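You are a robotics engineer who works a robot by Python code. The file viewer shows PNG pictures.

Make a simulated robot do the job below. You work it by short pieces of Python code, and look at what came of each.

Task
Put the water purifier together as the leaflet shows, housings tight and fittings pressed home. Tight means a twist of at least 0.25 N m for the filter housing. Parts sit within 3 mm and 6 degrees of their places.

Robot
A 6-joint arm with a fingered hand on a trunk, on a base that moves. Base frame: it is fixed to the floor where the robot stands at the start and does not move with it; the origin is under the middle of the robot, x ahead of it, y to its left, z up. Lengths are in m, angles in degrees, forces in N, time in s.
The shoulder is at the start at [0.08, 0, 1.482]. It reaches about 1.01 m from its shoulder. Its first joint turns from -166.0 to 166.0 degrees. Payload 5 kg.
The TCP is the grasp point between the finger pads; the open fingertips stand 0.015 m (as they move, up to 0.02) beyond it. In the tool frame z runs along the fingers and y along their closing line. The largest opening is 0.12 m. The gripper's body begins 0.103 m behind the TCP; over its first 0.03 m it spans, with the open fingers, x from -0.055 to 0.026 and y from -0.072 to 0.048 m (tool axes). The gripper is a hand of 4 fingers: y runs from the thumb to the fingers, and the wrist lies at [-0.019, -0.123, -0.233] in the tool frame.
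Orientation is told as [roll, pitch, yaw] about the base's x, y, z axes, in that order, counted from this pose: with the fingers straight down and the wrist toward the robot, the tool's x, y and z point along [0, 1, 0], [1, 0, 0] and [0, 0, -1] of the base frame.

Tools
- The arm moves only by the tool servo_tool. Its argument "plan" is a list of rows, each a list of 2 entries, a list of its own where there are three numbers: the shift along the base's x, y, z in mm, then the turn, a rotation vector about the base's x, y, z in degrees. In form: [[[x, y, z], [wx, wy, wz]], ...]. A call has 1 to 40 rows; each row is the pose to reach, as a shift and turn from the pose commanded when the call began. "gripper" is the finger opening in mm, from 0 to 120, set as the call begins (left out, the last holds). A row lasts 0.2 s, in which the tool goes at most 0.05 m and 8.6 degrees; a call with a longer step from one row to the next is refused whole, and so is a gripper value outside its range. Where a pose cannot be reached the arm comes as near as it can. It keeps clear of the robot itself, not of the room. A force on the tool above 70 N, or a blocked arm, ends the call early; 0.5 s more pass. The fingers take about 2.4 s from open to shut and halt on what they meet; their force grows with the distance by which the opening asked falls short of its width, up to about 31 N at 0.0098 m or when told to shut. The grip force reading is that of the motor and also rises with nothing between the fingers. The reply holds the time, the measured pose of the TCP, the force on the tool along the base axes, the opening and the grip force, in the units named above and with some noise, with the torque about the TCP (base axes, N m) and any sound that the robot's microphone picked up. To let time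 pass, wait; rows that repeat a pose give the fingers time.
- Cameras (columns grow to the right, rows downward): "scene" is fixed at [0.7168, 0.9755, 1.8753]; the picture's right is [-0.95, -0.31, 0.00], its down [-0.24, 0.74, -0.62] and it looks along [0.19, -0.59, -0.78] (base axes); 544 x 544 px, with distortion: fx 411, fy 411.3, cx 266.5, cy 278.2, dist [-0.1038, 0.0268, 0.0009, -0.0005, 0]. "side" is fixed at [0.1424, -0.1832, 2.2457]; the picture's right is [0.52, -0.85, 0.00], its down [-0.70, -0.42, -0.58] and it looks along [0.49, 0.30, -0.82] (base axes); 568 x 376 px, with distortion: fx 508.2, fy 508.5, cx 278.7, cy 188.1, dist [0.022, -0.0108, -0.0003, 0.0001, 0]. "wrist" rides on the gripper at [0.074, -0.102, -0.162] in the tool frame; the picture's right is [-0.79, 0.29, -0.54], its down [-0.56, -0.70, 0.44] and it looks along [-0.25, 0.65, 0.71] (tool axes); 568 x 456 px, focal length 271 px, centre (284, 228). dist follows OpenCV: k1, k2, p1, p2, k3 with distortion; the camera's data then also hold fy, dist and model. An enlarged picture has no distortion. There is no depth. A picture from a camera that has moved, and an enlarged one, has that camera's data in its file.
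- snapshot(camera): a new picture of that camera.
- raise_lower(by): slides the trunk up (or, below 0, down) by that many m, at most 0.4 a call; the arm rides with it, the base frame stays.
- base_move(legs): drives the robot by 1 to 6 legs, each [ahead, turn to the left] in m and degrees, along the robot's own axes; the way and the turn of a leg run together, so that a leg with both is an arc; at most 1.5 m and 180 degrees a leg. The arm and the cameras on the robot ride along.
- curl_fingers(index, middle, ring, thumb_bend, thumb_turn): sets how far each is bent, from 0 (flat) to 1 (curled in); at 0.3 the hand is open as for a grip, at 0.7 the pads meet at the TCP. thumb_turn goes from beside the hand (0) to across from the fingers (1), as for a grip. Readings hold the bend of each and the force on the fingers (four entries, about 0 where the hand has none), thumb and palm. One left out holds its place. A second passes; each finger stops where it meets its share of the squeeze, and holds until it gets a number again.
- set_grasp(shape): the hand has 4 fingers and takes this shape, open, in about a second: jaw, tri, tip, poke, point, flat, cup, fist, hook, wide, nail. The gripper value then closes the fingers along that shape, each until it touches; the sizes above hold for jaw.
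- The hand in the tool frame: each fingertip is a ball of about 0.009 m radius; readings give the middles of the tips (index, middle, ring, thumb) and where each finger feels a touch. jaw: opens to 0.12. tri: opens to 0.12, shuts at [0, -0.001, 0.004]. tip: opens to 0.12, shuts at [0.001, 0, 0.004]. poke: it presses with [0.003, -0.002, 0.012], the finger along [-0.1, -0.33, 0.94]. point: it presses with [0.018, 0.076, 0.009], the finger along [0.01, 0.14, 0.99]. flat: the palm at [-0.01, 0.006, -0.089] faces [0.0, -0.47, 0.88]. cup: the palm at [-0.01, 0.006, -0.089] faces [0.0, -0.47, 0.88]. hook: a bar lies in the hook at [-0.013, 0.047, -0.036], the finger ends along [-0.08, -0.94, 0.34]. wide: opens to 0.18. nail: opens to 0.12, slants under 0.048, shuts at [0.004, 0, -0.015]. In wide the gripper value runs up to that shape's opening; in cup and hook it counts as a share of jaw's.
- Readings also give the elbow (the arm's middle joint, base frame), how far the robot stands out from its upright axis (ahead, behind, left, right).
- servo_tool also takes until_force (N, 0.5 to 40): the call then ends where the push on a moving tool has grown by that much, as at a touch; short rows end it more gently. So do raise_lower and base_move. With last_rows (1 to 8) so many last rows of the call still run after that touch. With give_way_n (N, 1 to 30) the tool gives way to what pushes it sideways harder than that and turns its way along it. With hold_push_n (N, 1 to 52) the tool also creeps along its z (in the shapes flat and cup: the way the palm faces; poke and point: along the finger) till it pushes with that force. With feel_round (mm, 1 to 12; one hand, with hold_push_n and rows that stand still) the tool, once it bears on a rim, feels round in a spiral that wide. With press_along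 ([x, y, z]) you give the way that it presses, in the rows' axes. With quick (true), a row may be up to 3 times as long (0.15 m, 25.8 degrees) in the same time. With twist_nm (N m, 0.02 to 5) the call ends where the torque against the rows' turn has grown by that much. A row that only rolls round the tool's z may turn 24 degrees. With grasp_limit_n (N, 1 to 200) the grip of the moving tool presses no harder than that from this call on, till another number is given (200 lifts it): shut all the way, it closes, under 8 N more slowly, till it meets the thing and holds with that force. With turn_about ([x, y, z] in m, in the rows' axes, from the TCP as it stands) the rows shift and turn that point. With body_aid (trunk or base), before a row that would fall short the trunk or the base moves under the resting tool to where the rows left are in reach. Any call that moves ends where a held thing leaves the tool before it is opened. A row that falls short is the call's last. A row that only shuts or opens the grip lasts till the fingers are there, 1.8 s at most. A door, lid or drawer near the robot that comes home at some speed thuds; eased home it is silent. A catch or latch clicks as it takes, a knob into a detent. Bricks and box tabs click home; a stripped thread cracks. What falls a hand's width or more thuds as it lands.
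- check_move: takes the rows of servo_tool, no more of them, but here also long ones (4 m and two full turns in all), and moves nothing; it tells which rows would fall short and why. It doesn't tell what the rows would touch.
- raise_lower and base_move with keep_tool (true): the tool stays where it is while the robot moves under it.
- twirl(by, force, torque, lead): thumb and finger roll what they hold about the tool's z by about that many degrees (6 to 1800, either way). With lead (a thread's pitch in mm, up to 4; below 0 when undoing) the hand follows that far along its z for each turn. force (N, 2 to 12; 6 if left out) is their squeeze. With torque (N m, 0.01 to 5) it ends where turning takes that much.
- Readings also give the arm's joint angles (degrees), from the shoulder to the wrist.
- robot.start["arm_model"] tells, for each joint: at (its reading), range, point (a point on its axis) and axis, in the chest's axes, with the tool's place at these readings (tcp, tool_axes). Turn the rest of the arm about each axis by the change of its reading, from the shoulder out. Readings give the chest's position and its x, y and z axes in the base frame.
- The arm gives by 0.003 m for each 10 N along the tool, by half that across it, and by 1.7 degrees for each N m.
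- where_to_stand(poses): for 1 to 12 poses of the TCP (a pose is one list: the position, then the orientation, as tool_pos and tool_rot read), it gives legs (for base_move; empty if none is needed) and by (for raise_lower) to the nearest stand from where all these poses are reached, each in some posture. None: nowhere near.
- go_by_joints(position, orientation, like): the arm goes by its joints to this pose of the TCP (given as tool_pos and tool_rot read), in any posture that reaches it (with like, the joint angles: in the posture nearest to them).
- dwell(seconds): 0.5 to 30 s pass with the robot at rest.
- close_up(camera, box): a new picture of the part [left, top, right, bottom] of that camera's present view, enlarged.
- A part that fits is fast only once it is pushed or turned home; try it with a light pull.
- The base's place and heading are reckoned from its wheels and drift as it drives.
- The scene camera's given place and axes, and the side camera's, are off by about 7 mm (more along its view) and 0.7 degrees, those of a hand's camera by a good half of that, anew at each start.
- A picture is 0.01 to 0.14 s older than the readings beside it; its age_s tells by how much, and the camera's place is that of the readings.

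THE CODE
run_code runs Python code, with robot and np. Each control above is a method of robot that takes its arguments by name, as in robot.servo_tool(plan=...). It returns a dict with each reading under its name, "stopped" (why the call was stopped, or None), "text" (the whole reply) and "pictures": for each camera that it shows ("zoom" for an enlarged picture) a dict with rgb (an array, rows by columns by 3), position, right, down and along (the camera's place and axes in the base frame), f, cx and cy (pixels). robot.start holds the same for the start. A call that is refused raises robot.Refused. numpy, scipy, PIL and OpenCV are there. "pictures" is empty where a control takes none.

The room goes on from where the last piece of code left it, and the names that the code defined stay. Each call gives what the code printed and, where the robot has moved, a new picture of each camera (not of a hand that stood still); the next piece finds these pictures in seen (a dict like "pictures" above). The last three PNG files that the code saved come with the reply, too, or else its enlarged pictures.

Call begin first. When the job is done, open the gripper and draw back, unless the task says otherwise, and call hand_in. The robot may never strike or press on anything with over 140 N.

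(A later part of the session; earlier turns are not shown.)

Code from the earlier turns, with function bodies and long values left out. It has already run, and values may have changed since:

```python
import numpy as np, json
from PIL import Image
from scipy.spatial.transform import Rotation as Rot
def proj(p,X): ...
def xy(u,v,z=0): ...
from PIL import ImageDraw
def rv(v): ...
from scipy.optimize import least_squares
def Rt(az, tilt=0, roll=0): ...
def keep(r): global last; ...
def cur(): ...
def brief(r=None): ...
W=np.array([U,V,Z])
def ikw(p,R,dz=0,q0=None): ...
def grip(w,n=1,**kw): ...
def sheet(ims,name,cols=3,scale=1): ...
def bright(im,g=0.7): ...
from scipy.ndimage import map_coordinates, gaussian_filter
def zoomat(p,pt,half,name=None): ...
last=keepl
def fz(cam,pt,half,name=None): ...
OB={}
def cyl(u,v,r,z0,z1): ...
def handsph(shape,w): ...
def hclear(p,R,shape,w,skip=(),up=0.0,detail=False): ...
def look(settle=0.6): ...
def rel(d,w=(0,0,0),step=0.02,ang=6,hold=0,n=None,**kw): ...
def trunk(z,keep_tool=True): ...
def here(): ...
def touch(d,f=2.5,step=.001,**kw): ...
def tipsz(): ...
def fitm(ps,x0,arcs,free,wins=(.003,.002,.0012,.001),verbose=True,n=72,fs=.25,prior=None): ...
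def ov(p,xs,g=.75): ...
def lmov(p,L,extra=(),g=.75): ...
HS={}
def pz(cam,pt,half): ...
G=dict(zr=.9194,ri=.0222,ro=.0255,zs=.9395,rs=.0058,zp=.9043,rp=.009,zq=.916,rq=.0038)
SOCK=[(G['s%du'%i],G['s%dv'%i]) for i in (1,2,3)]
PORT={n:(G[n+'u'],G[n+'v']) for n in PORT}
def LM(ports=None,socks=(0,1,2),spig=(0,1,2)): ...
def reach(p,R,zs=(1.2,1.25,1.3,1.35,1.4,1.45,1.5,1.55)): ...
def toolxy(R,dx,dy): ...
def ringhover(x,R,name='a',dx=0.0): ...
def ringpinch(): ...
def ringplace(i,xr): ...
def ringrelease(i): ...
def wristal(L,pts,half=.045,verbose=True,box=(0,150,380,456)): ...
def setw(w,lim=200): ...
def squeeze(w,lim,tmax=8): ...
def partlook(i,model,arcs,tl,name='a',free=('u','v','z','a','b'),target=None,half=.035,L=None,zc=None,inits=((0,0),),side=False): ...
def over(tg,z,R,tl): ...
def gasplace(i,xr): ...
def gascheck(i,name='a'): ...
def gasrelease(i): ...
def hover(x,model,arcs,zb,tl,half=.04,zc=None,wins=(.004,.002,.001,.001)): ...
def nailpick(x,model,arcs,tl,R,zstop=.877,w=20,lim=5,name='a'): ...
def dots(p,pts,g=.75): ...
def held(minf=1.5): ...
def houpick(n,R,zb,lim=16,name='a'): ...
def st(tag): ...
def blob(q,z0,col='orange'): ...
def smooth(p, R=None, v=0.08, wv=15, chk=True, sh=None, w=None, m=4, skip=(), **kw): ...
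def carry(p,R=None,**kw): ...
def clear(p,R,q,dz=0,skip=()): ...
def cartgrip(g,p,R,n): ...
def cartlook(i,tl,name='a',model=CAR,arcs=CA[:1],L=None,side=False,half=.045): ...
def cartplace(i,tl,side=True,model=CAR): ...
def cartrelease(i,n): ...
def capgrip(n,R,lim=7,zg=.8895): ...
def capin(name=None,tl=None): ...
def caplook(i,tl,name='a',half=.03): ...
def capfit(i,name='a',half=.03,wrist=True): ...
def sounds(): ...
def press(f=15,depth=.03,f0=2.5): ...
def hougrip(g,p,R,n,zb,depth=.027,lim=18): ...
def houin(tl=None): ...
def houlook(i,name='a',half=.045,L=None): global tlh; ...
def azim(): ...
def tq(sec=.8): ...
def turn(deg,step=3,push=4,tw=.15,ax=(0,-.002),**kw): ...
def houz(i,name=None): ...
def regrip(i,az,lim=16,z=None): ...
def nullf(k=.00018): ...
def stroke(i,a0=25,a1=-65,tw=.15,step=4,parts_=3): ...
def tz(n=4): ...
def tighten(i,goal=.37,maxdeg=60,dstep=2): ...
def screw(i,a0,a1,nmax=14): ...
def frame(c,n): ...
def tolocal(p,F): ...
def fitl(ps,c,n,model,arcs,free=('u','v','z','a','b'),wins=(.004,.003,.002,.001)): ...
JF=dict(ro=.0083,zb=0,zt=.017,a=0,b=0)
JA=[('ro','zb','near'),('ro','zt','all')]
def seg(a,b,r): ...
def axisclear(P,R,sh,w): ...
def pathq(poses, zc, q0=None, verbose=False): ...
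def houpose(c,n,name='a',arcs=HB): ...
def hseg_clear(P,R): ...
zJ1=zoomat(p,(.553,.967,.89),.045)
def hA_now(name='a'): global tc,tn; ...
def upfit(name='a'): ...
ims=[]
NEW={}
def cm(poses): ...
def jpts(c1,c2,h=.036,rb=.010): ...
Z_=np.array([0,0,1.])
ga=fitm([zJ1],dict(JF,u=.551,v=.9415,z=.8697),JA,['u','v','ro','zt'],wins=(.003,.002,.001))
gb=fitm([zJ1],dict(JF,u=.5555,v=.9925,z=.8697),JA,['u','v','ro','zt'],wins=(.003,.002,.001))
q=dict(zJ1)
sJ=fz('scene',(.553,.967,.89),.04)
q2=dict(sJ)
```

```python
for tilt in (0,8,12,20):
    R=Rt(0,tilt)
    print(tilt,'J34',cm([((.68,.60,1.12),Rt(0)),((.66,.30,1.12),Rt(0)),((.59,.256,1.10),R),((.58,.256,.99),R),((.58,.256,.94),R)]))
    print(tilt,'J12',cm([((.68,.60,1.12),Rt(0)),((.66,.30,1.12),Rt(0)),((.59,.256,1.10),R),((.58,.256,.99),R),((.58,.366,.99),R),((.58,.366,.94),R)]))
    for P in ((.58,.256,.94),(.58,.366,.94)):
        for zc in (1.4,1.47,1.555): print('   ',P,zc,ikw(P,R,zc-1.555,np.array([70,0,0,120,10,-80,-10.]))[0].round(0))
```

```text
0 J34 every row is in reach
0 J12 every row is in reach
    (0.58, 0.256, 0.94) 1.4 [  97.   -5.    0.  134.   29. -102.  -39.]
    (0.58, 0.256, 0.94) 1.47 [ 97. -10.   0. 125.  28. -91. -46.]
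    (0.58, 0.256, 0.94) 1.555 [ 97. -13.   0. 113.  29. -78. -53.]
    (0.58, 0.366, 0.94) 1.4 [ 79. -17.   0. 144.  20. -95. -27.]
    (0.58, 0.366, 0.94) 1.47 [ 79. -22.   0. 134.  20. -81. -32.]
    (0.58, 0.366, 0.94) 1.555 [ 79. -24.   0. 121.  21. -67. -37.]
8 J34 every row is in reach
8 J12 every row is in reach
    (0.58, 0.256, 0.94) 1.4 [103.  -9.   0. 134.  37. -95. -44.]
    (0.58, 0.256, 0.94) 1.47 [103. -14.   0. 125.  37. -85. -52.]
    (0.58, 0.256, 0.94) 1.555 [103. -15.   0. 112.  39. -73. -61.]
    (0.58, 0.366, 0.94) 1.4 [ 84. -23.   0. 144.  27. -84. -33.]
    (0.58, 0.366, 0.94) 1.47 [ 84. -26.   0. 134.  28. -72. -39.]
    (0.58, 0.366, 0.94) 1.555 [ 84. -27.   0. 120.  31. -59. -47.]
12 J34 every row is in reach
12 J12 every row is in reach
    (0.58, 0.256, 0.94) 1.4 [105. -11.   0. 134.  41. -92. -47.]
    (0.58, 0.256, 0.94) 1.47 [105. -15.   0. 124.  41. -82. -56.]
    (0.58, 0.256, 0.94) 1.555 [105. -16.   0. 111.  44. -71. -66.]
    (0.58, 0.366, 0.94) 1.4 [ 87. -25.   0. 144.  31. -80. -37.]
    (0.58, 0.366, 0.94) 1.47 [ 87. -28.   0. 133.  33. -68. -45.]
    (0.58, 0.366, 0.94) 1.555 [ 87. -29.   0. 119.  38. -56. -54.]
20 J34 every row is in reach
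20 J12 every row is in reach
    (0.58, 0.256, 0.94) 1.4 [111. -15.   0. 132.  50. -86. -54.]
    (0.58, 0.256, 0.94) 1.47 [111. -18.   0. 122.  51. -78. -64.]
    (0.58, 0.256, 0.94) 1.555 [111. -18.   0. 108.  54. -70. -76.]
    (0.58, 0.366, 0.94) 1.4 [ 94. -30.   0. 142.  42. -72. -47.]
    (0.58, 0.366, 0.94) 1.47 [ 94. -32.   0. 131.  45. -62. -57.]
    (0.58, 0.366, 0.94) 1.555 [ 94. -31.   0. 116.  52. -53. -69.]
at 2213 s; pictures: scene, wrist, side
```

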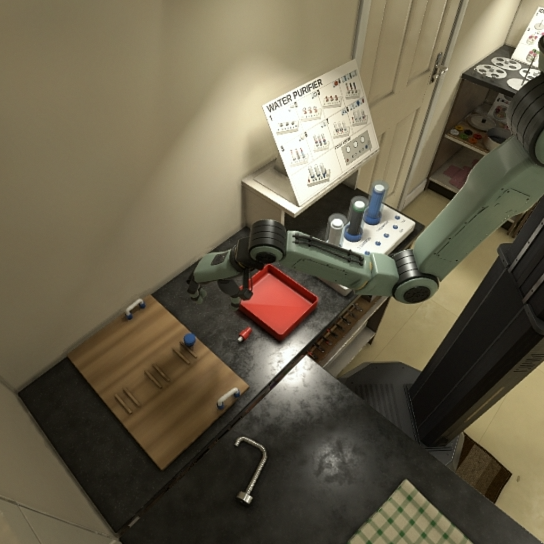

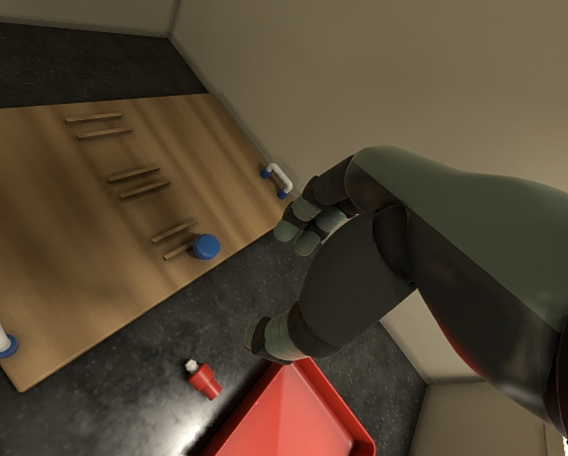

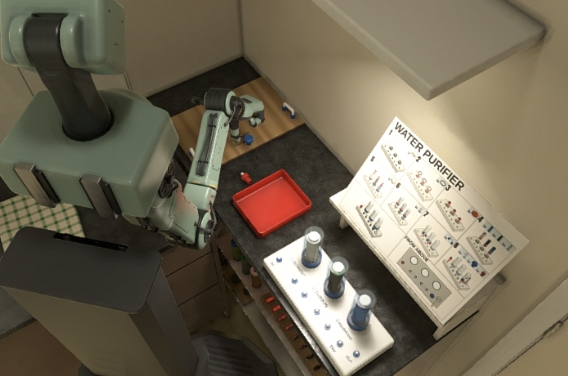

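```python
def gedge(p,X,N,win,pol=0):
    # X: uv points, N: outward 3d direction; returns edge pixels, normals, ok, scale
    q=proj(p,X@W); nrm=proj(p,(X+N*.001)@W)-q; L=np.linalg.norm(nrm,axis=1); nrm=nrm/np.maximum(L,1e-9)[:,None]
    zc=((X@W).mean(0)-p['position'])@p['along']; wpx=max(1.5,win*p['f']/zc)
    s=np.linspace(-wpx,wpx,41); pts=q[:,None]+s[None,:,None]*nrm[:,None]
    if '_g' not in p: p['_g']=gaussian_filter((p['rgb'].astype(float)/255)**.8,(0.7,0.7,0))
    prof=np.stack([map_coordinates(p['_g'][...,k],[pts[...,1],pts[...,0]],order=3,prefilter=False,mode='nearest') for k in range(3)],-1)
    Gd=np.gradient(prof,axis=1)/(s[1]-s[0]); g=np.linalg.norm(Gd,axis=2)
    k=g.argmax(1); ok=(k>0)&(k<40)&(g.max(1)>0.008)
    kk=np.clip(k,1,39); i=np.arange(len(X)); den=g[i,kk-1]-2*g[i,kk]+g[i,kk+1]; off=np.where(np.abs(den)>1e-9,.5*(g[i,kk-1]-g[i,kk+1])/np.where(den==0,1,den),0)
    e=q+(s[kk]+np.clip(off,-1,1)*(s[1]-s[0]))[:,None]*nrm
    h,w=p['rgb'].shape[:2]; ok&=(e[:,0]>3)&(e[:,0]<w-4)&(e[:,1]>3)&(e[:,1]<h-4)
    return e,nrm,ok,zc/p['f']
def outline(prims,c,M,cam):
    # prims: (p0,p1,r,ends) finite cylinders in local frame; returns outline points and outward dirs (uv frame)
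    X=[];N=[]; cl=M.T@(cam-c)
    for p0,p1,r,ends in prims:
        p0=np.array(p0,float);p1=np.array(p1,float); L=np.linalg.norm(p1-p0); t=(p1-p0)/L; n=max(1,int(ends[2]) if len(ends)>2 else 6)
        e1=np.cross(t,[.3,.9,.1]); e1/=np.linalg.norm(e1); e2=np.cross(t,e1)
        v=cl-p0; vp=v-(v@t)*t; D=np.linalg.norm(vp); vp/=D; sd=np.cross(t,vp); ca=min(r/D,.99); sa=np.sqrt(1-ca*ca)
        for sg in (1,-1):
            nn=vp*ca+sg*sd*sa; k=(np.arange(n)+.5)/n; X.append(p0+k[:,None]*L*t+r*nn); N.append(np.tile(nn,(n,1)))
        a=np.arange(32)*2*np.pi/32; rad=np.cos(a)[:,None]*e1+np.sin(a)[:,None]*e2
        for pe,on in ((p0,ends[0]),(p1,ends[1])):
            if on:
                P_=pe+r*rad; tg=np.cross(t,rad); vv=P_-cl; nn=np.cross(tg,vv); nn/=np.linalg.norm(nn,axis=1)[:,None]; X.append(P_); N.append(nn)
    return np.concatenate(X)@M.T+c,np.concatenate(N)@M.T
def visible(X,prims,c,M,cam,hand=None):
    d=cam-X; d/=np.linalg.norm(d,axis=1)[:,None]; s=np.r_[np.arange(.001,.03,.001),np.arange(.03,.12,.002)]
    Q=((X[:,None]+s[None,:,None]*d[:,None])-c)@M; vis=np.ones(len(X),bool)
    for p0,p1,r,ends in prims:
        p0=np.array(p0,float);p1=np.array(p1,float); L=np.linalg.norm(p1-p0); t=(p1-p0)/L; a=(Q-p0)@t; rr=np.linalg.norm(Q-p0-a[...,None]*t,axis=2)
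        m=.0002 if (ends[0] or ends[1]) else -.0004
        vis&=~((a>m)&(a<L-m)&(rr<r-.0002)).any(1)
    if hand is not None:
        for h in hand:
            w_=h[:3]-X; a=(w_*d).sum(1); vis&=~((a>0)&(np.linalg.norm(w_-a[:,None]*d,axis=1)<h[3]))
    return vis
def handnow(p=None):
    H=handsph(last['shape'] if last['shape'] in('tip','tri','nail','jaw') else 'tri',last['width']*1000); P_,R_=(here(),cur()[1])
    return np.c_[P_+H[:,:3]@(W@R_).T,H[:,3]]
def fitb(ps,c,M,model,par,free='uvzabc',fpar=(),wins=(.003,.002,.001,.0007),hand=None,prior=None):
    c=np.array(c,float); M=np.array(M,float); par=dict(par); idx=['uvzabc'.index(k) for k in free]
    for win in wins:
        data=[]
        for p in ps:
            cam=W@p['position']; pr=model(par); X,N=outline(pr,c,M,cam); vis=visible(X,pr,c,M,cam,hand)
            e,nrm,ok,sc=gedge(p,X,N,win); ok&=vis
            if ok.sum()>2: data.append((p,cam,ok,e[ok],nrm[ok],sc))
        def un(y):
            d=np.zeros(6); d[idx]=y[:len(idx)]; pp=dict(par); pp.update({k:par[k]+v for k,v in zip(fpar,y[len(idx):])}); return c+d[:3],Rot.from_rotvec(d[3:]).as_matrix()@M,pp
        def f(y):
            c_,M_,pp=un(y); pr=model(pp)
            return np.concatenate([((proj(p,outline(pr,c_,M_,cam)[0][ok]@W)-e)*nrm).sum(1)*sc*1000 for p,cam,ok,e,nrm,sc in data])
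        s=least_squares(f,np.zeros(len(idx)+len(fpar)),loss='cauchy',f_scale=max(.2,win*150),x_scale=[.001 if i<3 else .03 for i in idx]+[.001]*len(fpar),max_nfev=25); c,M,par=un(s.x)
    return dict(c=c,M=M,par=par,err=float(np.median(np.abs(s.fun))),n=len(s.fun),model=model)
def ovb(p,bs,g=.75,hand=None):
    im=Image.fromarray(bright(p['rgb'],g)); d=ImageDraw.Draw(im); cam=W@p['position']
    for j,b in enumerate(bs):
        pr=b['model'](b['par']); X,N=outline(pr,b['c'],b['M'],cam); X=X[visible(X,pr,b['c'],b['M'],cam,hand)]
        for x_,y_ in proj(p,X@W): d.ellipse([x_-.8,y_-.8,x_+.8,y_+.8],fill=[(0,255,0),(255,0,255),(0,255,255)][j%3])
    return np.array(im)
def jmod(q):
    # origin midway between the feet, x along the bar, z up
    pr=[]; s=q['s']/2; h=q['h']; rb=q['rb']
    for sg in (-1,1):
        pr.append(((sg*s,0,0),(sg*s,0,q['hc']),q['rc'],(1,1,8))); pr.append(((sg*s,0,q['hc']),(sg*s,0,h-rb),q['rt'],(0,0,3)))
        a=np.linspace(0,np.pi/2,6); P_=[(sg*(s-rb*(1-np.cos(t))),0,h-rb+rb*np.sin(t)) for t in a]
        pr+=[(P_[i],P_[i+1],q['rt'],(0,0,1)) for i in range(5)]
    pr.append(((-s+rb,0,h),(s-rb,0,h),q['rt'],(0,0,14))); return pr
JP=dict(s=.05,h=.036,rb=.010,rt=.0054,rc=.0086,hc=.018)
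def Rz(a): return Rot.from_euler('z',a,degrees=True).as_matrix()
def say(b,tag=''):
    M=b['M']; print(tag,'c',b['c'].round(4),'yaw',round(np.degrees(np.arctan2(M[1,0],M[0,0])),1),'up tilt',np.degrees(M[:2,2]).round(1),'err',round(b['err'],2),b['n'])
b=fitb([zJ1],(.5538,.9672,.8697),Rz(85),jmod,JP,'uvc'); say(b)
b=fitb([zJ1],b['c'],b['M'],jmod,JP,'uvc',fpar=('h','rb','rt','rc','hc'),wins=(.002,.001,.0007)); say(b); print(b['par']); JP=b['par']; bJA=b
b2=fitb([sJ],b['c'],b['M'],jmod,JP,'uvc'); say(b2)
sheet([ovb(zJ1,[b]),ovb(sJ,[b2])],'a',2,1.2)
```

```text
c [0.5557 0.9664 0.8697] yaw 84.2 up tilt [0. 0.] err 0.18 131
 c [0.5546 0.9672 0.8697] yaw 83.7 up tilt [0. 0.] err 0.07 161
{'s': 0.05, 'h': np.float64(0.034303302249120704), 'rb': np.float64(0.006406636077887237), 'rt': np.float64(0.005575971747300705), 'rc': np.float64(0.008544529696575365), 'hc': np.float64(0.014435691128631759)}
 c [0.5532 0.9671 0.8697] yaw 83.7 up tilt [0. 0.] err 0.13 139
at 2213 s; pictures: a.png
```

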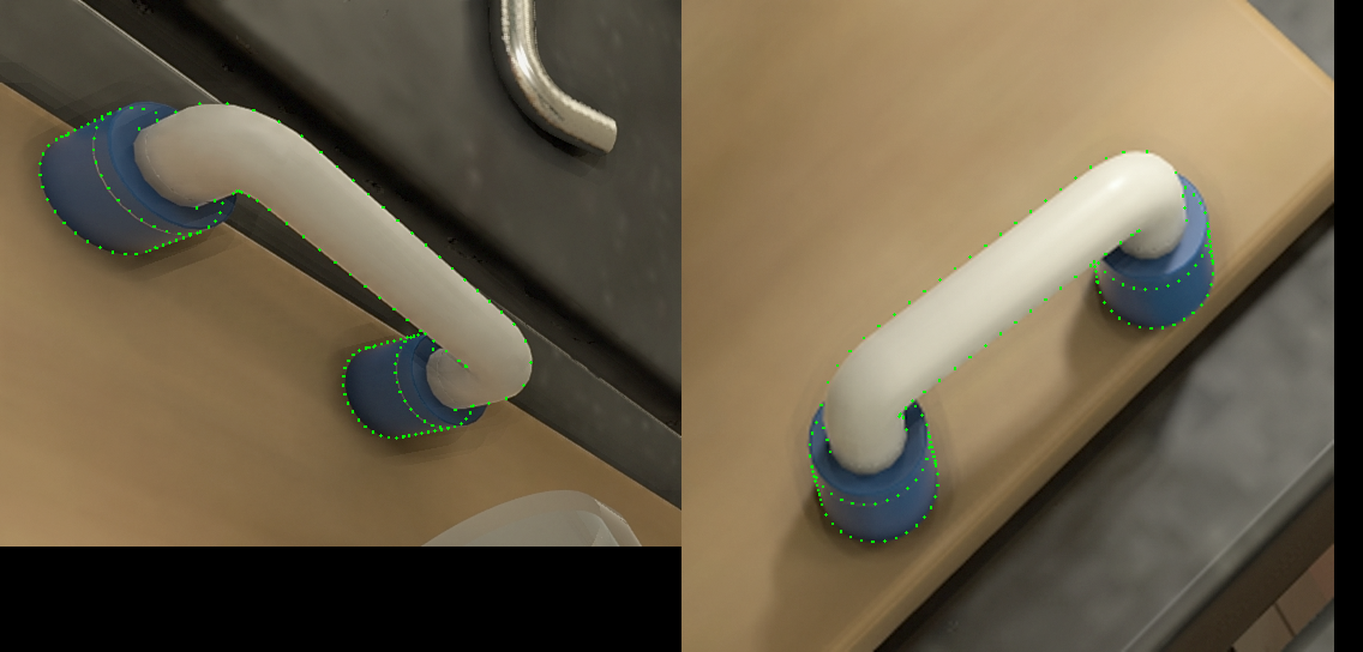

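```python
JP=dict(s=.05,h=.0343,rb=.0068,rt=.0055,rc=.00855,hc=.018)
def jhover(b,tilt=10,dz=.03,flip=False):
    yaw=np.degrees(np.arctan2(b['M'][1,0],b['M'][0,0])); R=Rt(yaw-90,tilt)
    return b['c']+[0,0,JP['h']+dz]-(W@R)@np.array([0,-.0005,.0035]),R
setw(24); trunk(1.45)
P,R=jhover(bJA); print(reach(P,R),reach(P-[0,0,.03],R),hclear(P-[0,0,.03],R,'tri',24,skip=('jA',),detail=True))
smooth(P+[0,0,.04],R,v=.1,sh='tri',w=24); smooth(P,R,sh='tri',w=24)
p=look(); m=bJA['c']+[0,0,.02]; z=zoomat(p,m,.045); hd=handnow()
b=fitb([z],bJA['c'],bJA['M'],jmod,JP,'uvc',hand=hd); say(b)
Image.fromarray(ovb(z,[b],hand=hd)).save('a.png'); brief(); print(tipsz())
```

```text
[1.3, 1.35, 1.4, 1.45, 1.5, 1.55] [1.3, 1.35, 1.4, 1.45, 1.5, 1.55] [('board', 20.4), ('top2', 31.4), ('top', 31.9)]
Traceback (most recent call last):
  File "code177", line 9, in <module>
    b=fitb([z],bJA['c'],bJA['M'],jmod,JP,'uvc',hand=hd); say(b)
  File "code176", line 55, in fitb
    s=least_squares(f,np.zeros(len(idx)+len(fpar)),loss='cauchy',f_scale=max(.2,win*150),x_scale=[.001 if i<3 else .03 for i in idx]+[.001]*len(fpar),max_nfev=25); c,M,par=un(s.x)
  File "code176", line 54, in f
    return np.concatenate([((proj(p,outline(pr,c_,M_,cam)[0][ok]@W)-e)*nrm).sum(1)*sc*1000 for p,cam,ok,e,nrm,sc in data])
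           ~~~~~~~~~~~~~~^^^^^^^^^^^^^^^^^^^^^^^^^^^^^^^^^^^^^^^^^^^^^^^^^^^^^^^^^^^^^^^^^^^^^^^^^^^^^^^^^^^^^^^^^^^^^^^^^
ValueError: need at least one array to concatenate
at 2222 s; pictures: scene, wrist, side, 3018_zoom.png
```

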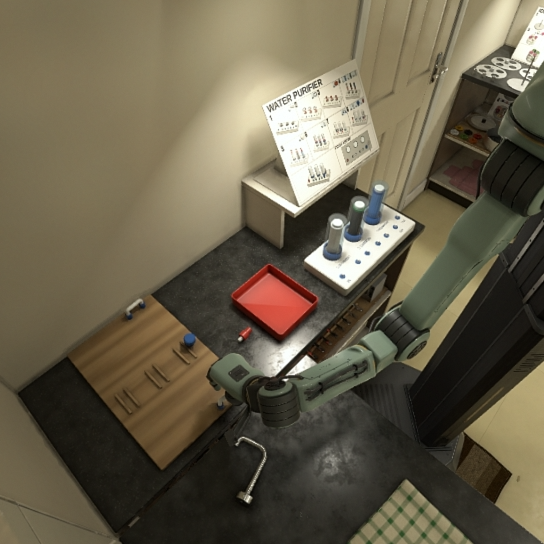

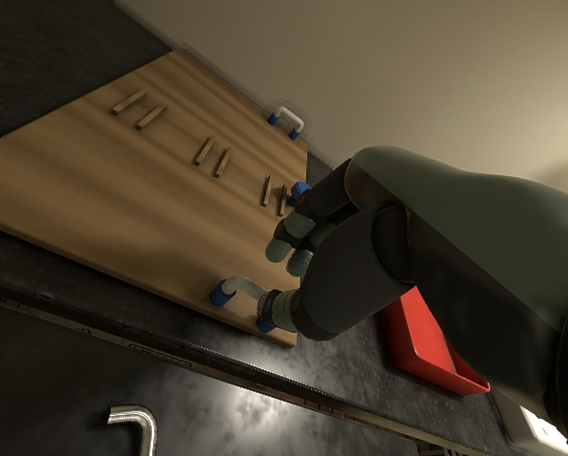

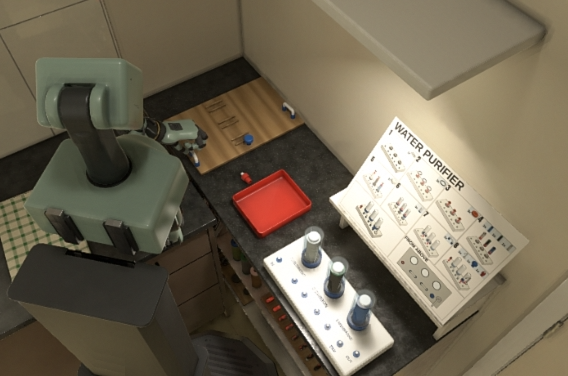

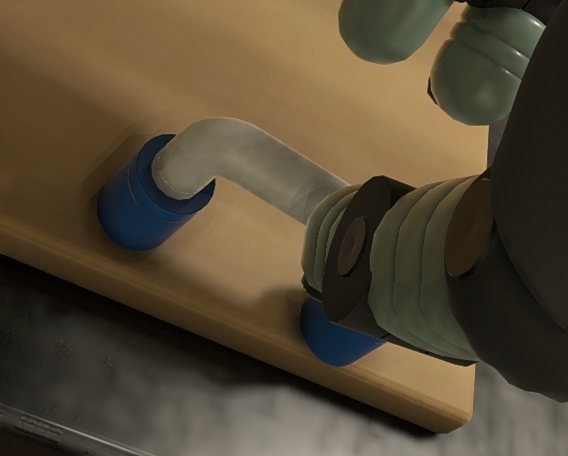

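```python
def handnow():
    H=handsph(last['shape'] if last['shape'] in('tip','tri','nail','jaw') else 'tri',last['width']*1000)[:-4]; P_,R_=(here(),cur()[1])
    return np.c_[P_+H[:,:3]@(W@R_).T,H[:,3]]
hd=handnow()
b=fitb([z],bJA['c'],bJA['M'],jmod,JP,'uvc',hand=hd); say(b)
Image.fromarray(ovb(z,[b],hand=hd)).save('a.png'); brief(); print(tipsz())
def bintool(p,b):
    Rw=W@p['R']; return Rw.T@(b['c']-p['P']),Rw.T@b['M']
tcj,tMj=bintool(p,b); print('bar in tool',((tcj+tMj@[0,0,JP['h']])*1000).round(1),tMj.round(3))
```

```text
c [0.5546 0.9662 0.8697] yaw 83.9 up tilt [0. 0.] err 0.12 107
t 2221.9 uvz [0.5542 0.9683 0.9371] rot [0.0, -10.3, -32.2] F [-0.3, 0.9, -0.7] T [0.01, 0.0, -0.02] w 0.0226 g 0.1 ff [0.0, 0.1, 0.1, 0.0, 0.0, 0.1] stop None
[[10.9, 20.8, 4.4], [0.4, -21.4, 3.4]]
bar in tool [-0.6 -4.8 32.1] [[ 1.    -0.01  -0.002]
 [-0.009 -0.984  0.18 ]
 [-0.004 -0.18  -0.984]]
at 2222 s; pictures: a.png
```

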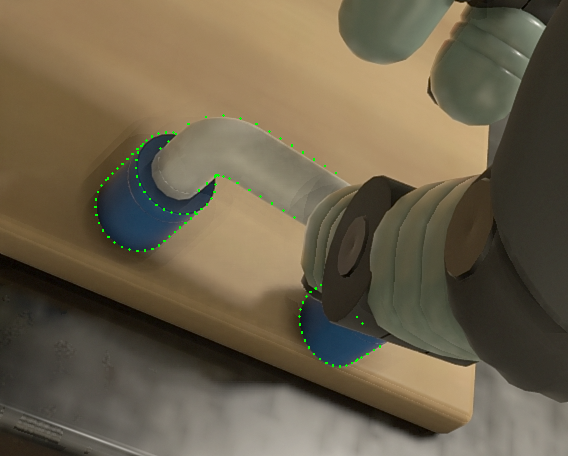

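```python
def jgrip(b,p,R,name,lim=7):
    d=b['c']+[0,0,JP['h']]-(W@p['R'])@np.array([0,-.0005,.003])-p['P']; print('corr',(d*1000).round(1)); assert np.linalg.norm(d[:2])<.006
    rel([d[0],d[1],0],n=1); r=rel([0,0,d[2]],step=.005,until_force=2.5); brief(); assert not r['stopped']
    ims=[]
    def chk(tag,b,free):
        p=look(); hd=handnow(); z=zoomat(p,b['c']+[0,0,.02],.045); b=fitb([z],b['c'],b['M'],jmod,JP,free,hand=hd,wins=(.002,.001,.0007)); say(b,tag); ims.append(ovb(z,[b],hand=hd))
        tc_,tM_=bintool(p,b); print('   bar in tool',((tc_+tM_@[0,0,JP['h']])*1000).round(1)); return b,tc_,tM_
    b,tc_,tM_=chk('open',b,'uvc')
    squeeze(0,3); squeeze(0,lim); print(last['touch'])
    b,tc_,tM_=chk('shut',b,'uvc')
    rel([0,0,.005],step=.0017); keep(robot.dwell(seconds=2)); brief(); held(); del OB[name]
    Rw=W@cur()[1]; b,tc_,tM_=chk('lifted',dict(b,c=here()+Rw@tc_,M=Rw@tM_),'uvzabc')
    sheet(ims,'a',3,.85); return tc_,tM_
tcj,tMj=jgrip(b,p,R,'jA')
```

```text
corr [  0.9  -0.8 -29.4]
t 2224.1 uvz [0.5544 0.9661 0.9071] rot [0.0, -10.4, -32.2] F [-0.3, -0.6, 0.0] T [0.01, -0.02, -0.01] w 0.0226 g 0.0 ff [0.0, 0.1, 0.0, 0.0, 0.2, 0.0] stop None
open c [0.5552 0.9652 0.8697] yaw 82.7 up tilt [0. 0.] err 0.06 97
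   bar in tool [-0.3 -0.1  4.6]
t 2227.0 uvz [0.5543 0.9661 0.9071] rot [0.0, -10.3, -32.2] F [0.0, 0.2, -0.2] T [0.0, 0.03, -0.01] w 0.0045 g 3.0 ff [2.1, 1.7, 0.1, 0.1, 3.7, 0.0] stop None
[[12.1, 8.4, 4.6], [0.1, -16.5, 4.6]]
t 2228.1 uvz [0.5544 0.9661 0.907 ] rot [0.0, -10.3, -32.2] F [-1.1, -0.9, -0.4] T [-0.01, 0.05, 0.01] w 0.005 g 7.0 ff [4.2, 3.2, 0.1, 0.0, 7.4, 0.0] stop None
[[12.1, 8.4, 4.6], [0.3, -15.0, 3.8]]
[[0.0125, 0.0032, 0.0033], [-0.0122, 0.0034, 0.0027], None, [0.0011, -0.0076, 0.0016]]
shut c [0.5539 0.9654 0.8697] yaw 83.1 up tilt [0. 0.] err 0.19 90
   bar in tool [-0.3 -1.5  4.4]
t 2231.5 uvz [0.5552 0.9661 0.9123] rot [0.0, -10.3, -32.2] F [-0.1, -0.7, 0.1] T [-0.03, -0.01, 0.01] w 0.005 g 7.5 ff [4.2, 3.1, 0.1, 0.1, 7.5, 0.1] stop None
lifted c [0.5554 0.9651 0.8731] yaw 86.3 up tilt [-1.5 -0.7] err 0.06 90
   bar in tool [-0.8 -0.1  5.7]
at 2232 s; pictures: scene, wrist, side, a.png
```

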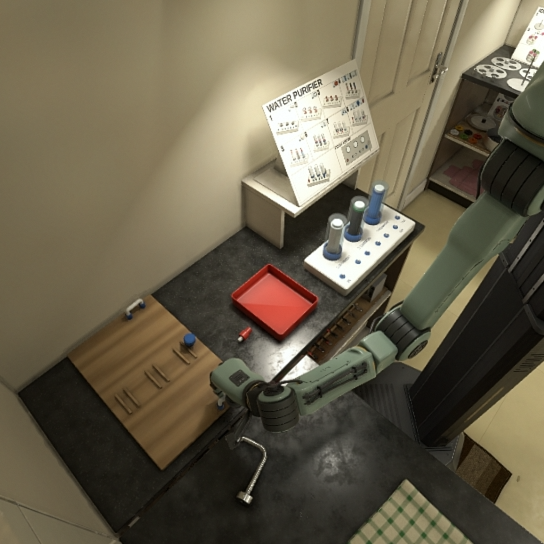

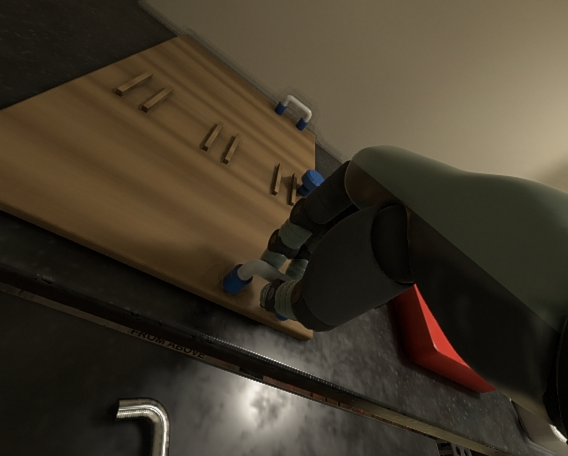

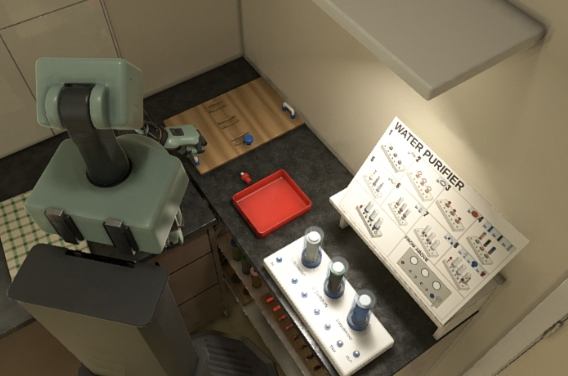

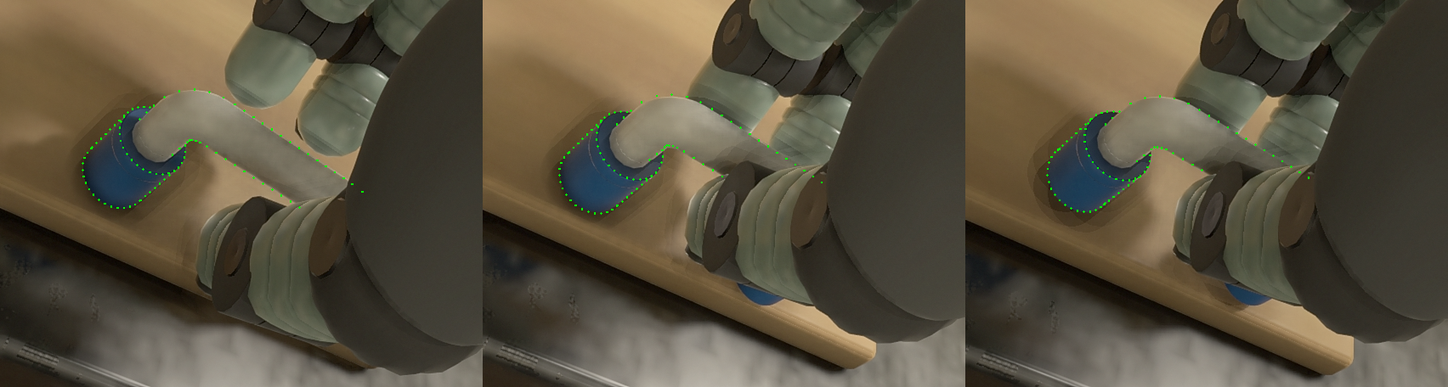

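```python
def jnow(name=None,free='uvzabc'):
    global tcj,tMj
    p=look(); hd=handnow(); Rw=W@p['R']; c=p['P']+Rw@tcj; M=Rw@tMj; z=zoomat(p,c+[0,0,.02],.045)
    b=fitb([z],c,M,jmod,JP,free,hand=hd,wins=(.002,.001,.0007)); t1,t2=bintool(p,b); print('bar in tool',((t1+t2@[0,0,JP['h']])*1000).round(1),'foot',(t1*1000).round(1),'err',round(b['err'],2),b['n'],'w',last['width'],last['touch'])
    if name: Image.fromarray(ovb(z,[b],hand=hd)).save(name+'.png')
    return t1,t2
carry(here()+[.02,0,.04],v=.03); jnow()
carry((.68,.82,.96),Rt(0,10),v=.06,sh='tri',w=6); jnow()
trunk(1.555); held()
carry((.69,.62,1.11),Rt(0,0),v=.06,sh='tri',w=6); jnow()
carry((.66,.30,1.11),Rt(0,0),v=.07,sh='tri',w=6)
Rj=Rt(0,10); carry((.585,.256,1.10),Rj,v=.06,sh='tri',w=6)
carry((.578,.256,.99),Rj,v=.06,sh='tri',w=6); tcj,tMj=jnow('a')
```

```text
width changed 0.005 0.0033
bar in tool [-1.1 -0.2  6.2] foot [-0.2 -6.4 39.9] err 0.03 91 w 0.0033 [[0.0111, 0.0022, 0.0029], [-0.0121, 0.0043, 0.0029], None, [0.0005, -0.0075, 0.002]]
bar in tool [-1.  -0.3  5.8] foot [-0.1 -6.7 39.5] err 0.04 92 w 0.0033 [[0.0108, 0.0019, 0.0034], [-0.0119, 0.004, 0.0035], None, [0.0002, -0.0085, 0.0022]]
bar in tool [-1.1 -0.3  6.2] foot [ 0.1 -5.7 40. ] err 0.05 89 w 0.0024 [[0.0103, 0.0016, 0.0031], [-0.0125, 0.0042, 0.0036], None, [0.0, -0.0079, 0.0022]]
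bar in tool [-0.7 -0.4  5.8] foot [-0.1 -5.6 39.7] err 0.04 86 w 0.0028 [[0.0109, 0.0025, 0.0027], [-0.0122, 0.0034, 0.0028], None, [0.0009, -0.0079, 0.002]]
at 2258 s; pictures: scene, wrist, side, a.png
```

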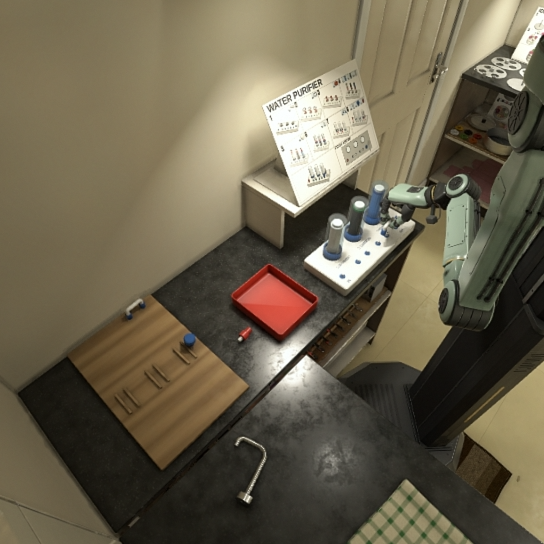

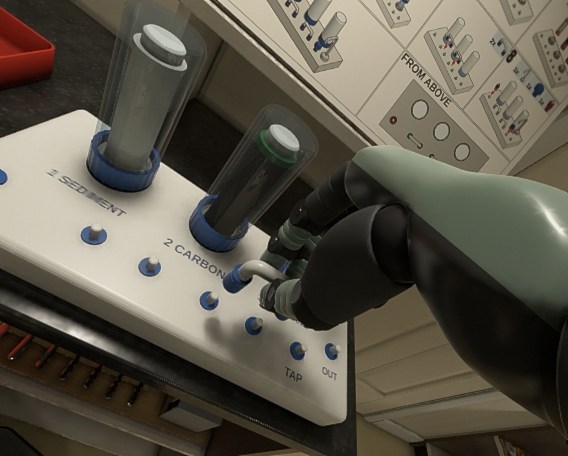

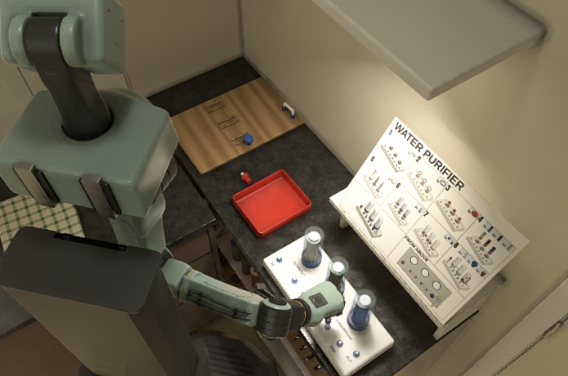

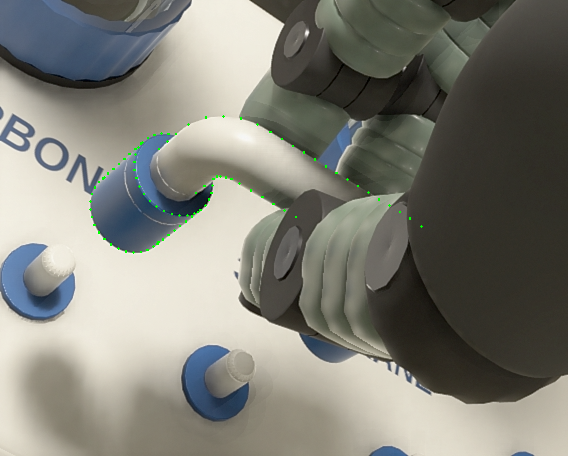

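```python
def jtarget(ports):
    a_,b_=np.array(PORT[ports[0]]),np.array(PORT[ports[1]]); d=a_-b_; return (a_+b_)/2,Rz(np.degrees(np.arctan2(d[1],d[0])))
def blook(model,par,tc_,tM_,L,free='uvzabc',half=.045,zc=.015,name='a',cams=(0,1,2),wins=(.003,.002,.001,.0007)):
    c0=here()+(W@cur()[1])@tc_; m=c0+[0,0,zc]; hd=handnow()
    P,(z,),full,p=wristal(L,[m],half=half); ps=[z,pz('scene',m,half*1.1),pz('side',m,half*1.1)]
    Rw=W@p['R']; b=fitb([ps[k] for k in cams],P+Rw@tc_,Rw@tM_,model,par,free,hand=hd,wins=wins); b['P']=P; b['Rw']=Rw; b['ps']=ps; b['hd']=hd
    ims=[]
    for q in ps:
        q2=dict(q); q2['rgb']=lmov(q,L,[]); ims.append(ovb(q2,[b],1,hand=hd))
    sheet(ims,name,3,.85); return b
def jlook(ports,L,**kw):
    b=blook(jmod,JP,tcj,tMj,L,**kw); say(b); 
    feet=[b['c']+b['M']@[s*.025,0,0] for s in (1,-1)]
    print('feet off mm',[((f[:2]-PORT[n])*1000).round(2).tolist() for f,n in zip(feet,ports)],'z',[round(f[2],4) for f in feet])
    return b
def bmove(b,c,M,gain=1,**kw):
    dR=M@b['M'].T; w=np.degrees(Rot.from_matrix(dR).as_rotvec())*gain; d=np.array(c)-(b['P']+rv(w)@(b['c']-b['P']))
    print('move',(d*1000).round(1),w.round(1)); return rel(d,w,ang=3,step=.004,**kw)
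ports=('j3','j4'); tg,tM=jtarget(ports)
carry(np.array([*tg,.9235])-(W@Rj)@tcj,Rj,v=.03,sh='tri',w=6)
L34=LM(ports=['j1','j2','ptap','pout'],socks=[],spig=[])
b=jlook(ports,L34)
```

```text
align mm [-1.15 -0.14  0.16] deg [-0.06  0.07  0.1 ] err 0.14 133
 c [0.5797 0.2573 0.9258] yaw 93.1 up tilt [-1.9 -0.8] err 0.11 231
feet off mm [[-3.41, 0.95], [-0.94, 1.01]] z [np.float64(0.9261), np.float64(0.9256)]
at 2260 s; pictures: scene, wrist, side, a.png
```

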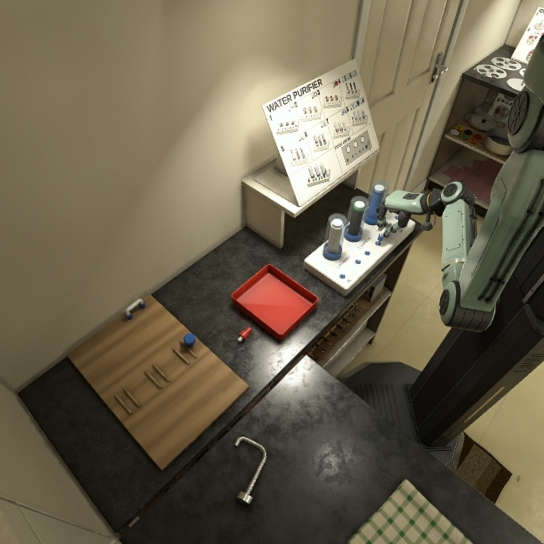

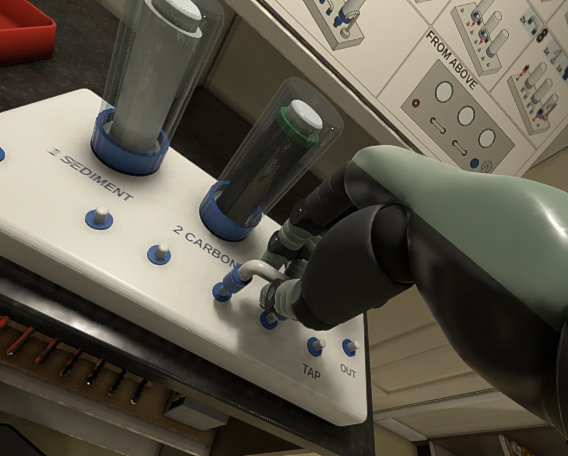

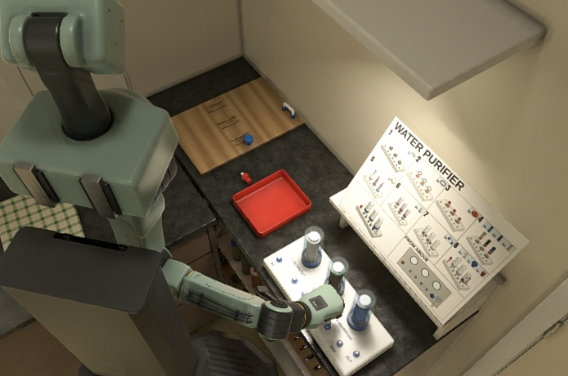

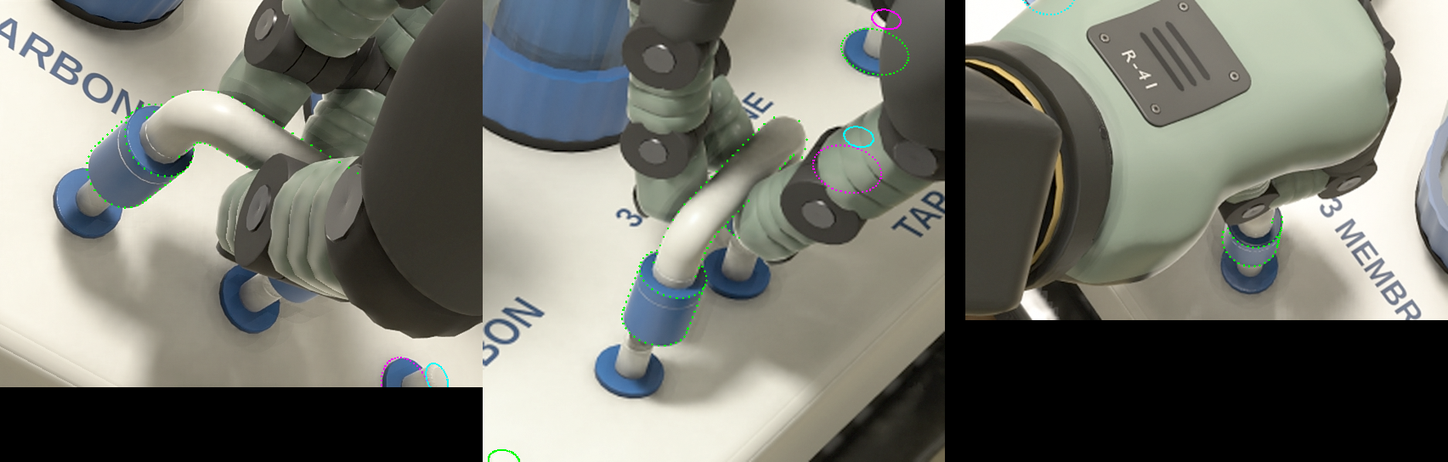

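```python
def portres(n):
    c=(*PORT[n],.906); o=[]
    for cam in ('scene','side'):
        g=fitm([pz(cam,c,.02)],dict(u=PORT[n][0],v=PORT[n][1],z=G['zp'],r=G['rp'],h=0,a=0,b=0),[('r','h','all',1)],['u','v'],wins=(.002,.001,.0007),verbose=False); o.append([g['u'],g['v']])
    return ((np.array(o)-PORT[n])*1000).round(2).tolist()
HS['scene']=HS['scene']+[.00055,-.00015,0,0,0,0]; HS['side']=HS['side']+[0,.0002,0,0,0,0]
print([ (n,portres(n)) for n in ('j1','j2','pout')])
def setin(b):
    return b['Rw'].T@(b['c']-b['P']),b['Rw'].T@b['M']
b=jlook(ports,L34); tcj,tMj=setin(b)
bmove(b,(*tg,.9205),tM); held()
b=jlook(ports,L34)
```

```text
[('j1', [[-0.12, 0.1], [-0.07, 0.02]]), ('j2', [[-0.09, 0.02], [0.14, 0.11]]), ('pout', [[-0.14, 0.37], [0.03, -0.1]])]
align mm [-1.15 -0.15  0.16] deg [-0.05  0.08  0.1 ] err 0.14 133
 c [0.5797 0.2571 0.9262] yaw 92.6 up tilt [-1.3 -0. ] err 0.15 224
feet off mm [[-3.25, 0.71], [-1.27, 0.74]] z [np.float64(0.9262), np.float64(0.9262)]
move [ 3.1 -0.8 -5.7] [ 0.   1.3 -2.3]
align mm [ 0.02  0.11 -1.32] deg [-0.25  0.99  0.06] err 0.14 132
 c [0.5821 0.2561 0.921 ] yaw 90.3 up tilt [-0.3 -0.3] err 0.1 232
feet off mm [[0.23, -0.2], [0.23, -0.22]] z [np.float64(0.9211), np.float64(0.9209)]
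at 2262 s; pictures: scene, wrist, side, a.png
```

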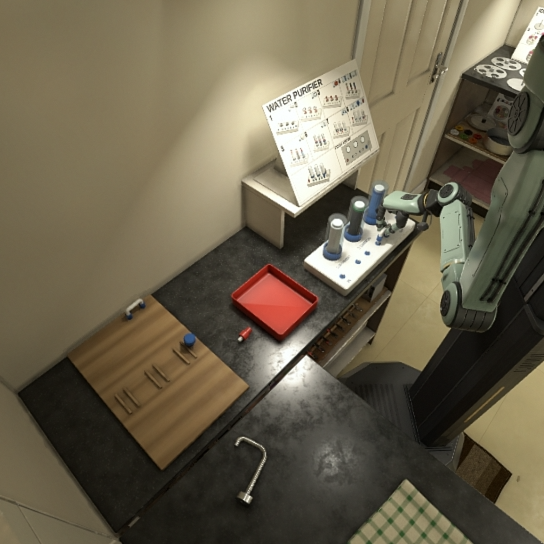

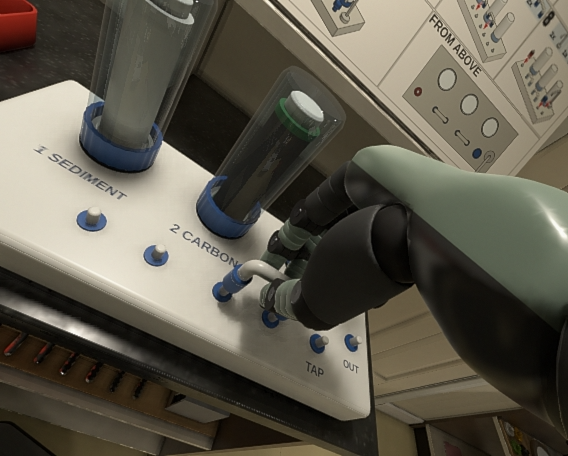

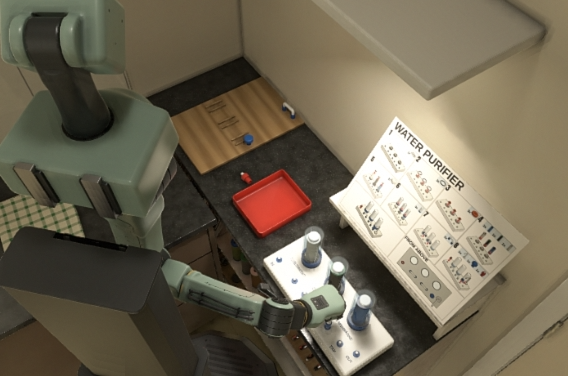

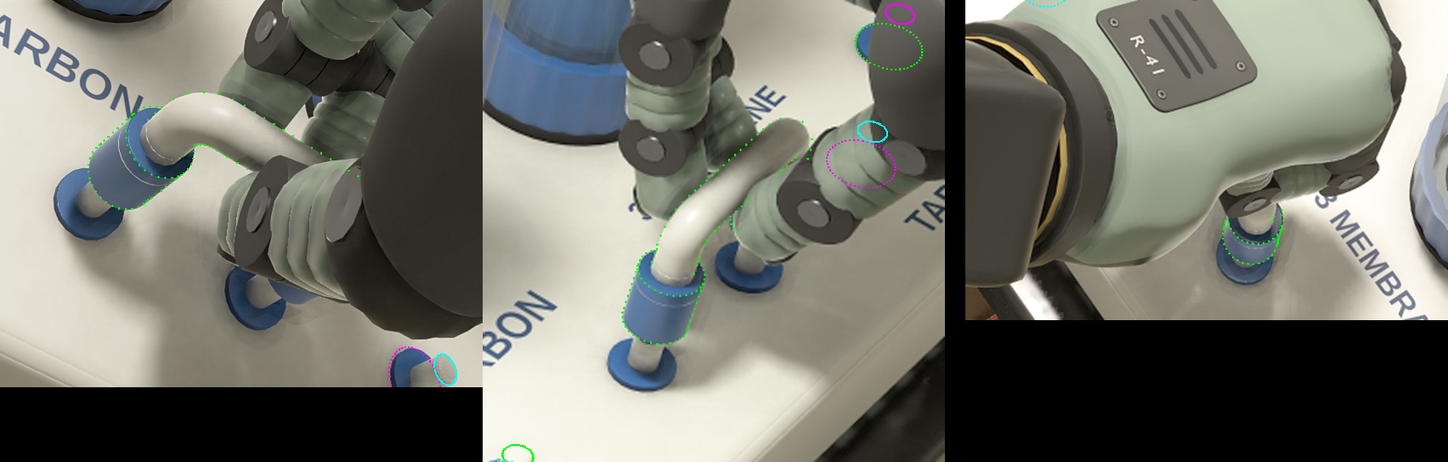

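```python
tcj,tMj=setin(b); z0=here()[2]
touch([-.0002,.0002,-.019],f=3,step=.0006); s=sounds(); keep(robot.dwell(seconds=.5)); brief(); print(s,last['mean force'],'down',z0-here()[2],last['touch'])
b=jlook(ports,L34)
```

```text
t 2269.6 uvz [0.5831 0.2575 0.9422] rot [-0.3, -8.9, -28.1] F [-0.2, 0.8, 1.1] T [0.04, 0.02, -0.02] w 0.0026 g 6.7 ff [4.4, 2.9, 0.0, 0.1, 7.5, 0.0] stop None
['heard: snap'] [-0.03, 0.65, 0.71] down 0.015100000000000002 [[0.011, 0.0027, 0.0031], [-0.0112, 0.0034, 0.0034], None, [-0.0005, -0.0074, 0.0026]]
align mm [-1.87 -1.16 -0.62] deg [-0.14  1.05  0.08] err 0.15 127
 c [0.5815 0.2565 0.905 ] yaw 91.0 up tilt [ 1.4 -0.5] err 0.15 223
feet off mm [[-0.71, 0.17], [-0.1, 0.17]] z [np.float64(0.9052), np.float64(0.9047)]
at 2270 s; pictures: scene, wrist, side, a.png
```

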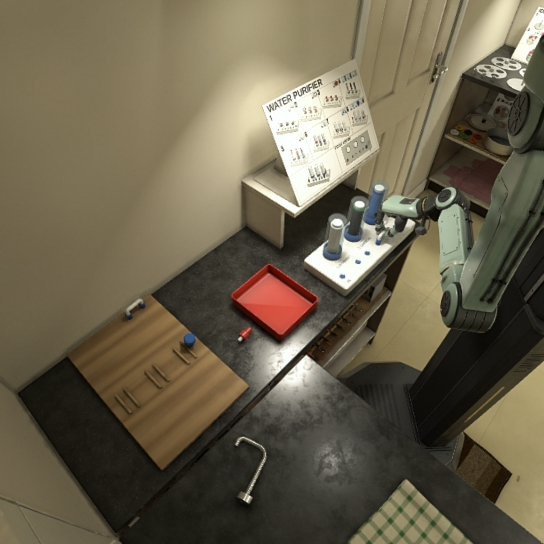

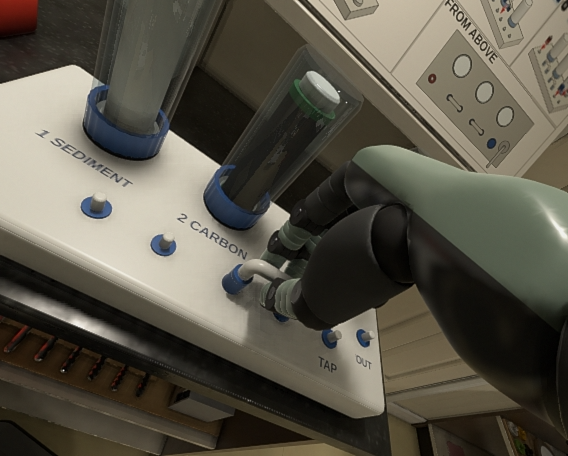

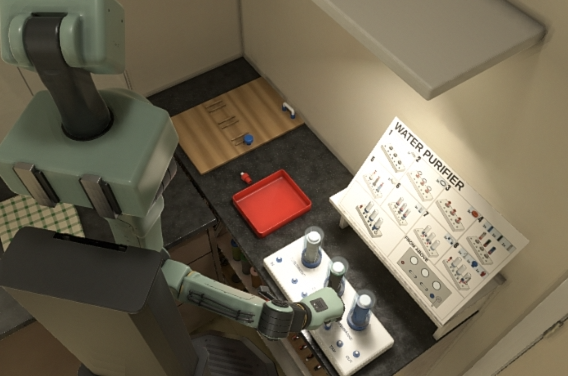

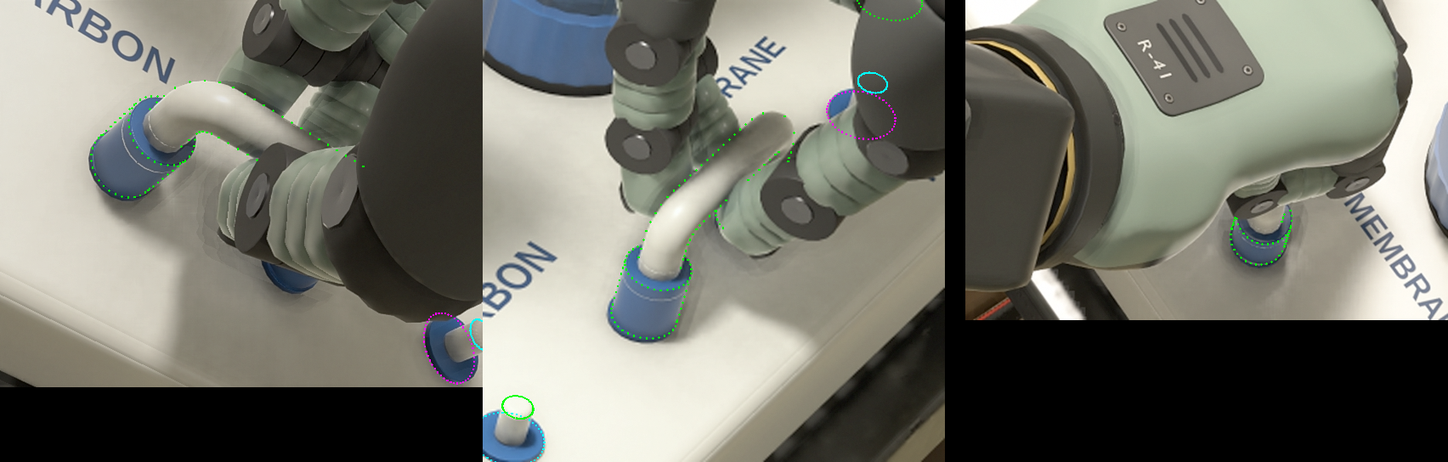

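```python
def presspull(f=8,pull=3):
    z0=here()[2]; touch([0,0,-.005],f=f,step=.0005); s=sounds(); st=last['stopped']; keep(robot.dwell(seconds=.5)); print('press',s,bool(st),last['mean force'],round(here()[2]-z0,4))
    F=last['mean force'][2]; z0=here()[2]
    touch([0,0,.004],f=pull+max(F,0),step=.0004); s=sounds(); st=last['stopped']; keep(robot.dwell(seconds=.5)); print('pull',s,bool(st),last['mean force'],round(here()[2]-z0,4),last['width'])
presspull()
b=jlook(ports,L34)
```

```text
press [] False [1.1, 0.09, -0.2] -0.0051
pull [] True [0.41, 0.74, -1.15] 0.0003 0.0034
align mm [-1.28 -0.29 -1.52] deg [-0.2   0.98  0.08] err 0.14 122
 c [0.5812 0.2564 0.9043] yaw 91.2 up tilt [2.1 0.2] err 0.21 203
feet off mm [[-1.09, 0.12], [-0.3, 0.11]] z [np.float64(0.9043), np.float64(0.9044)]
at 2275 s; pictures: scene, wrist, side, a.png
```

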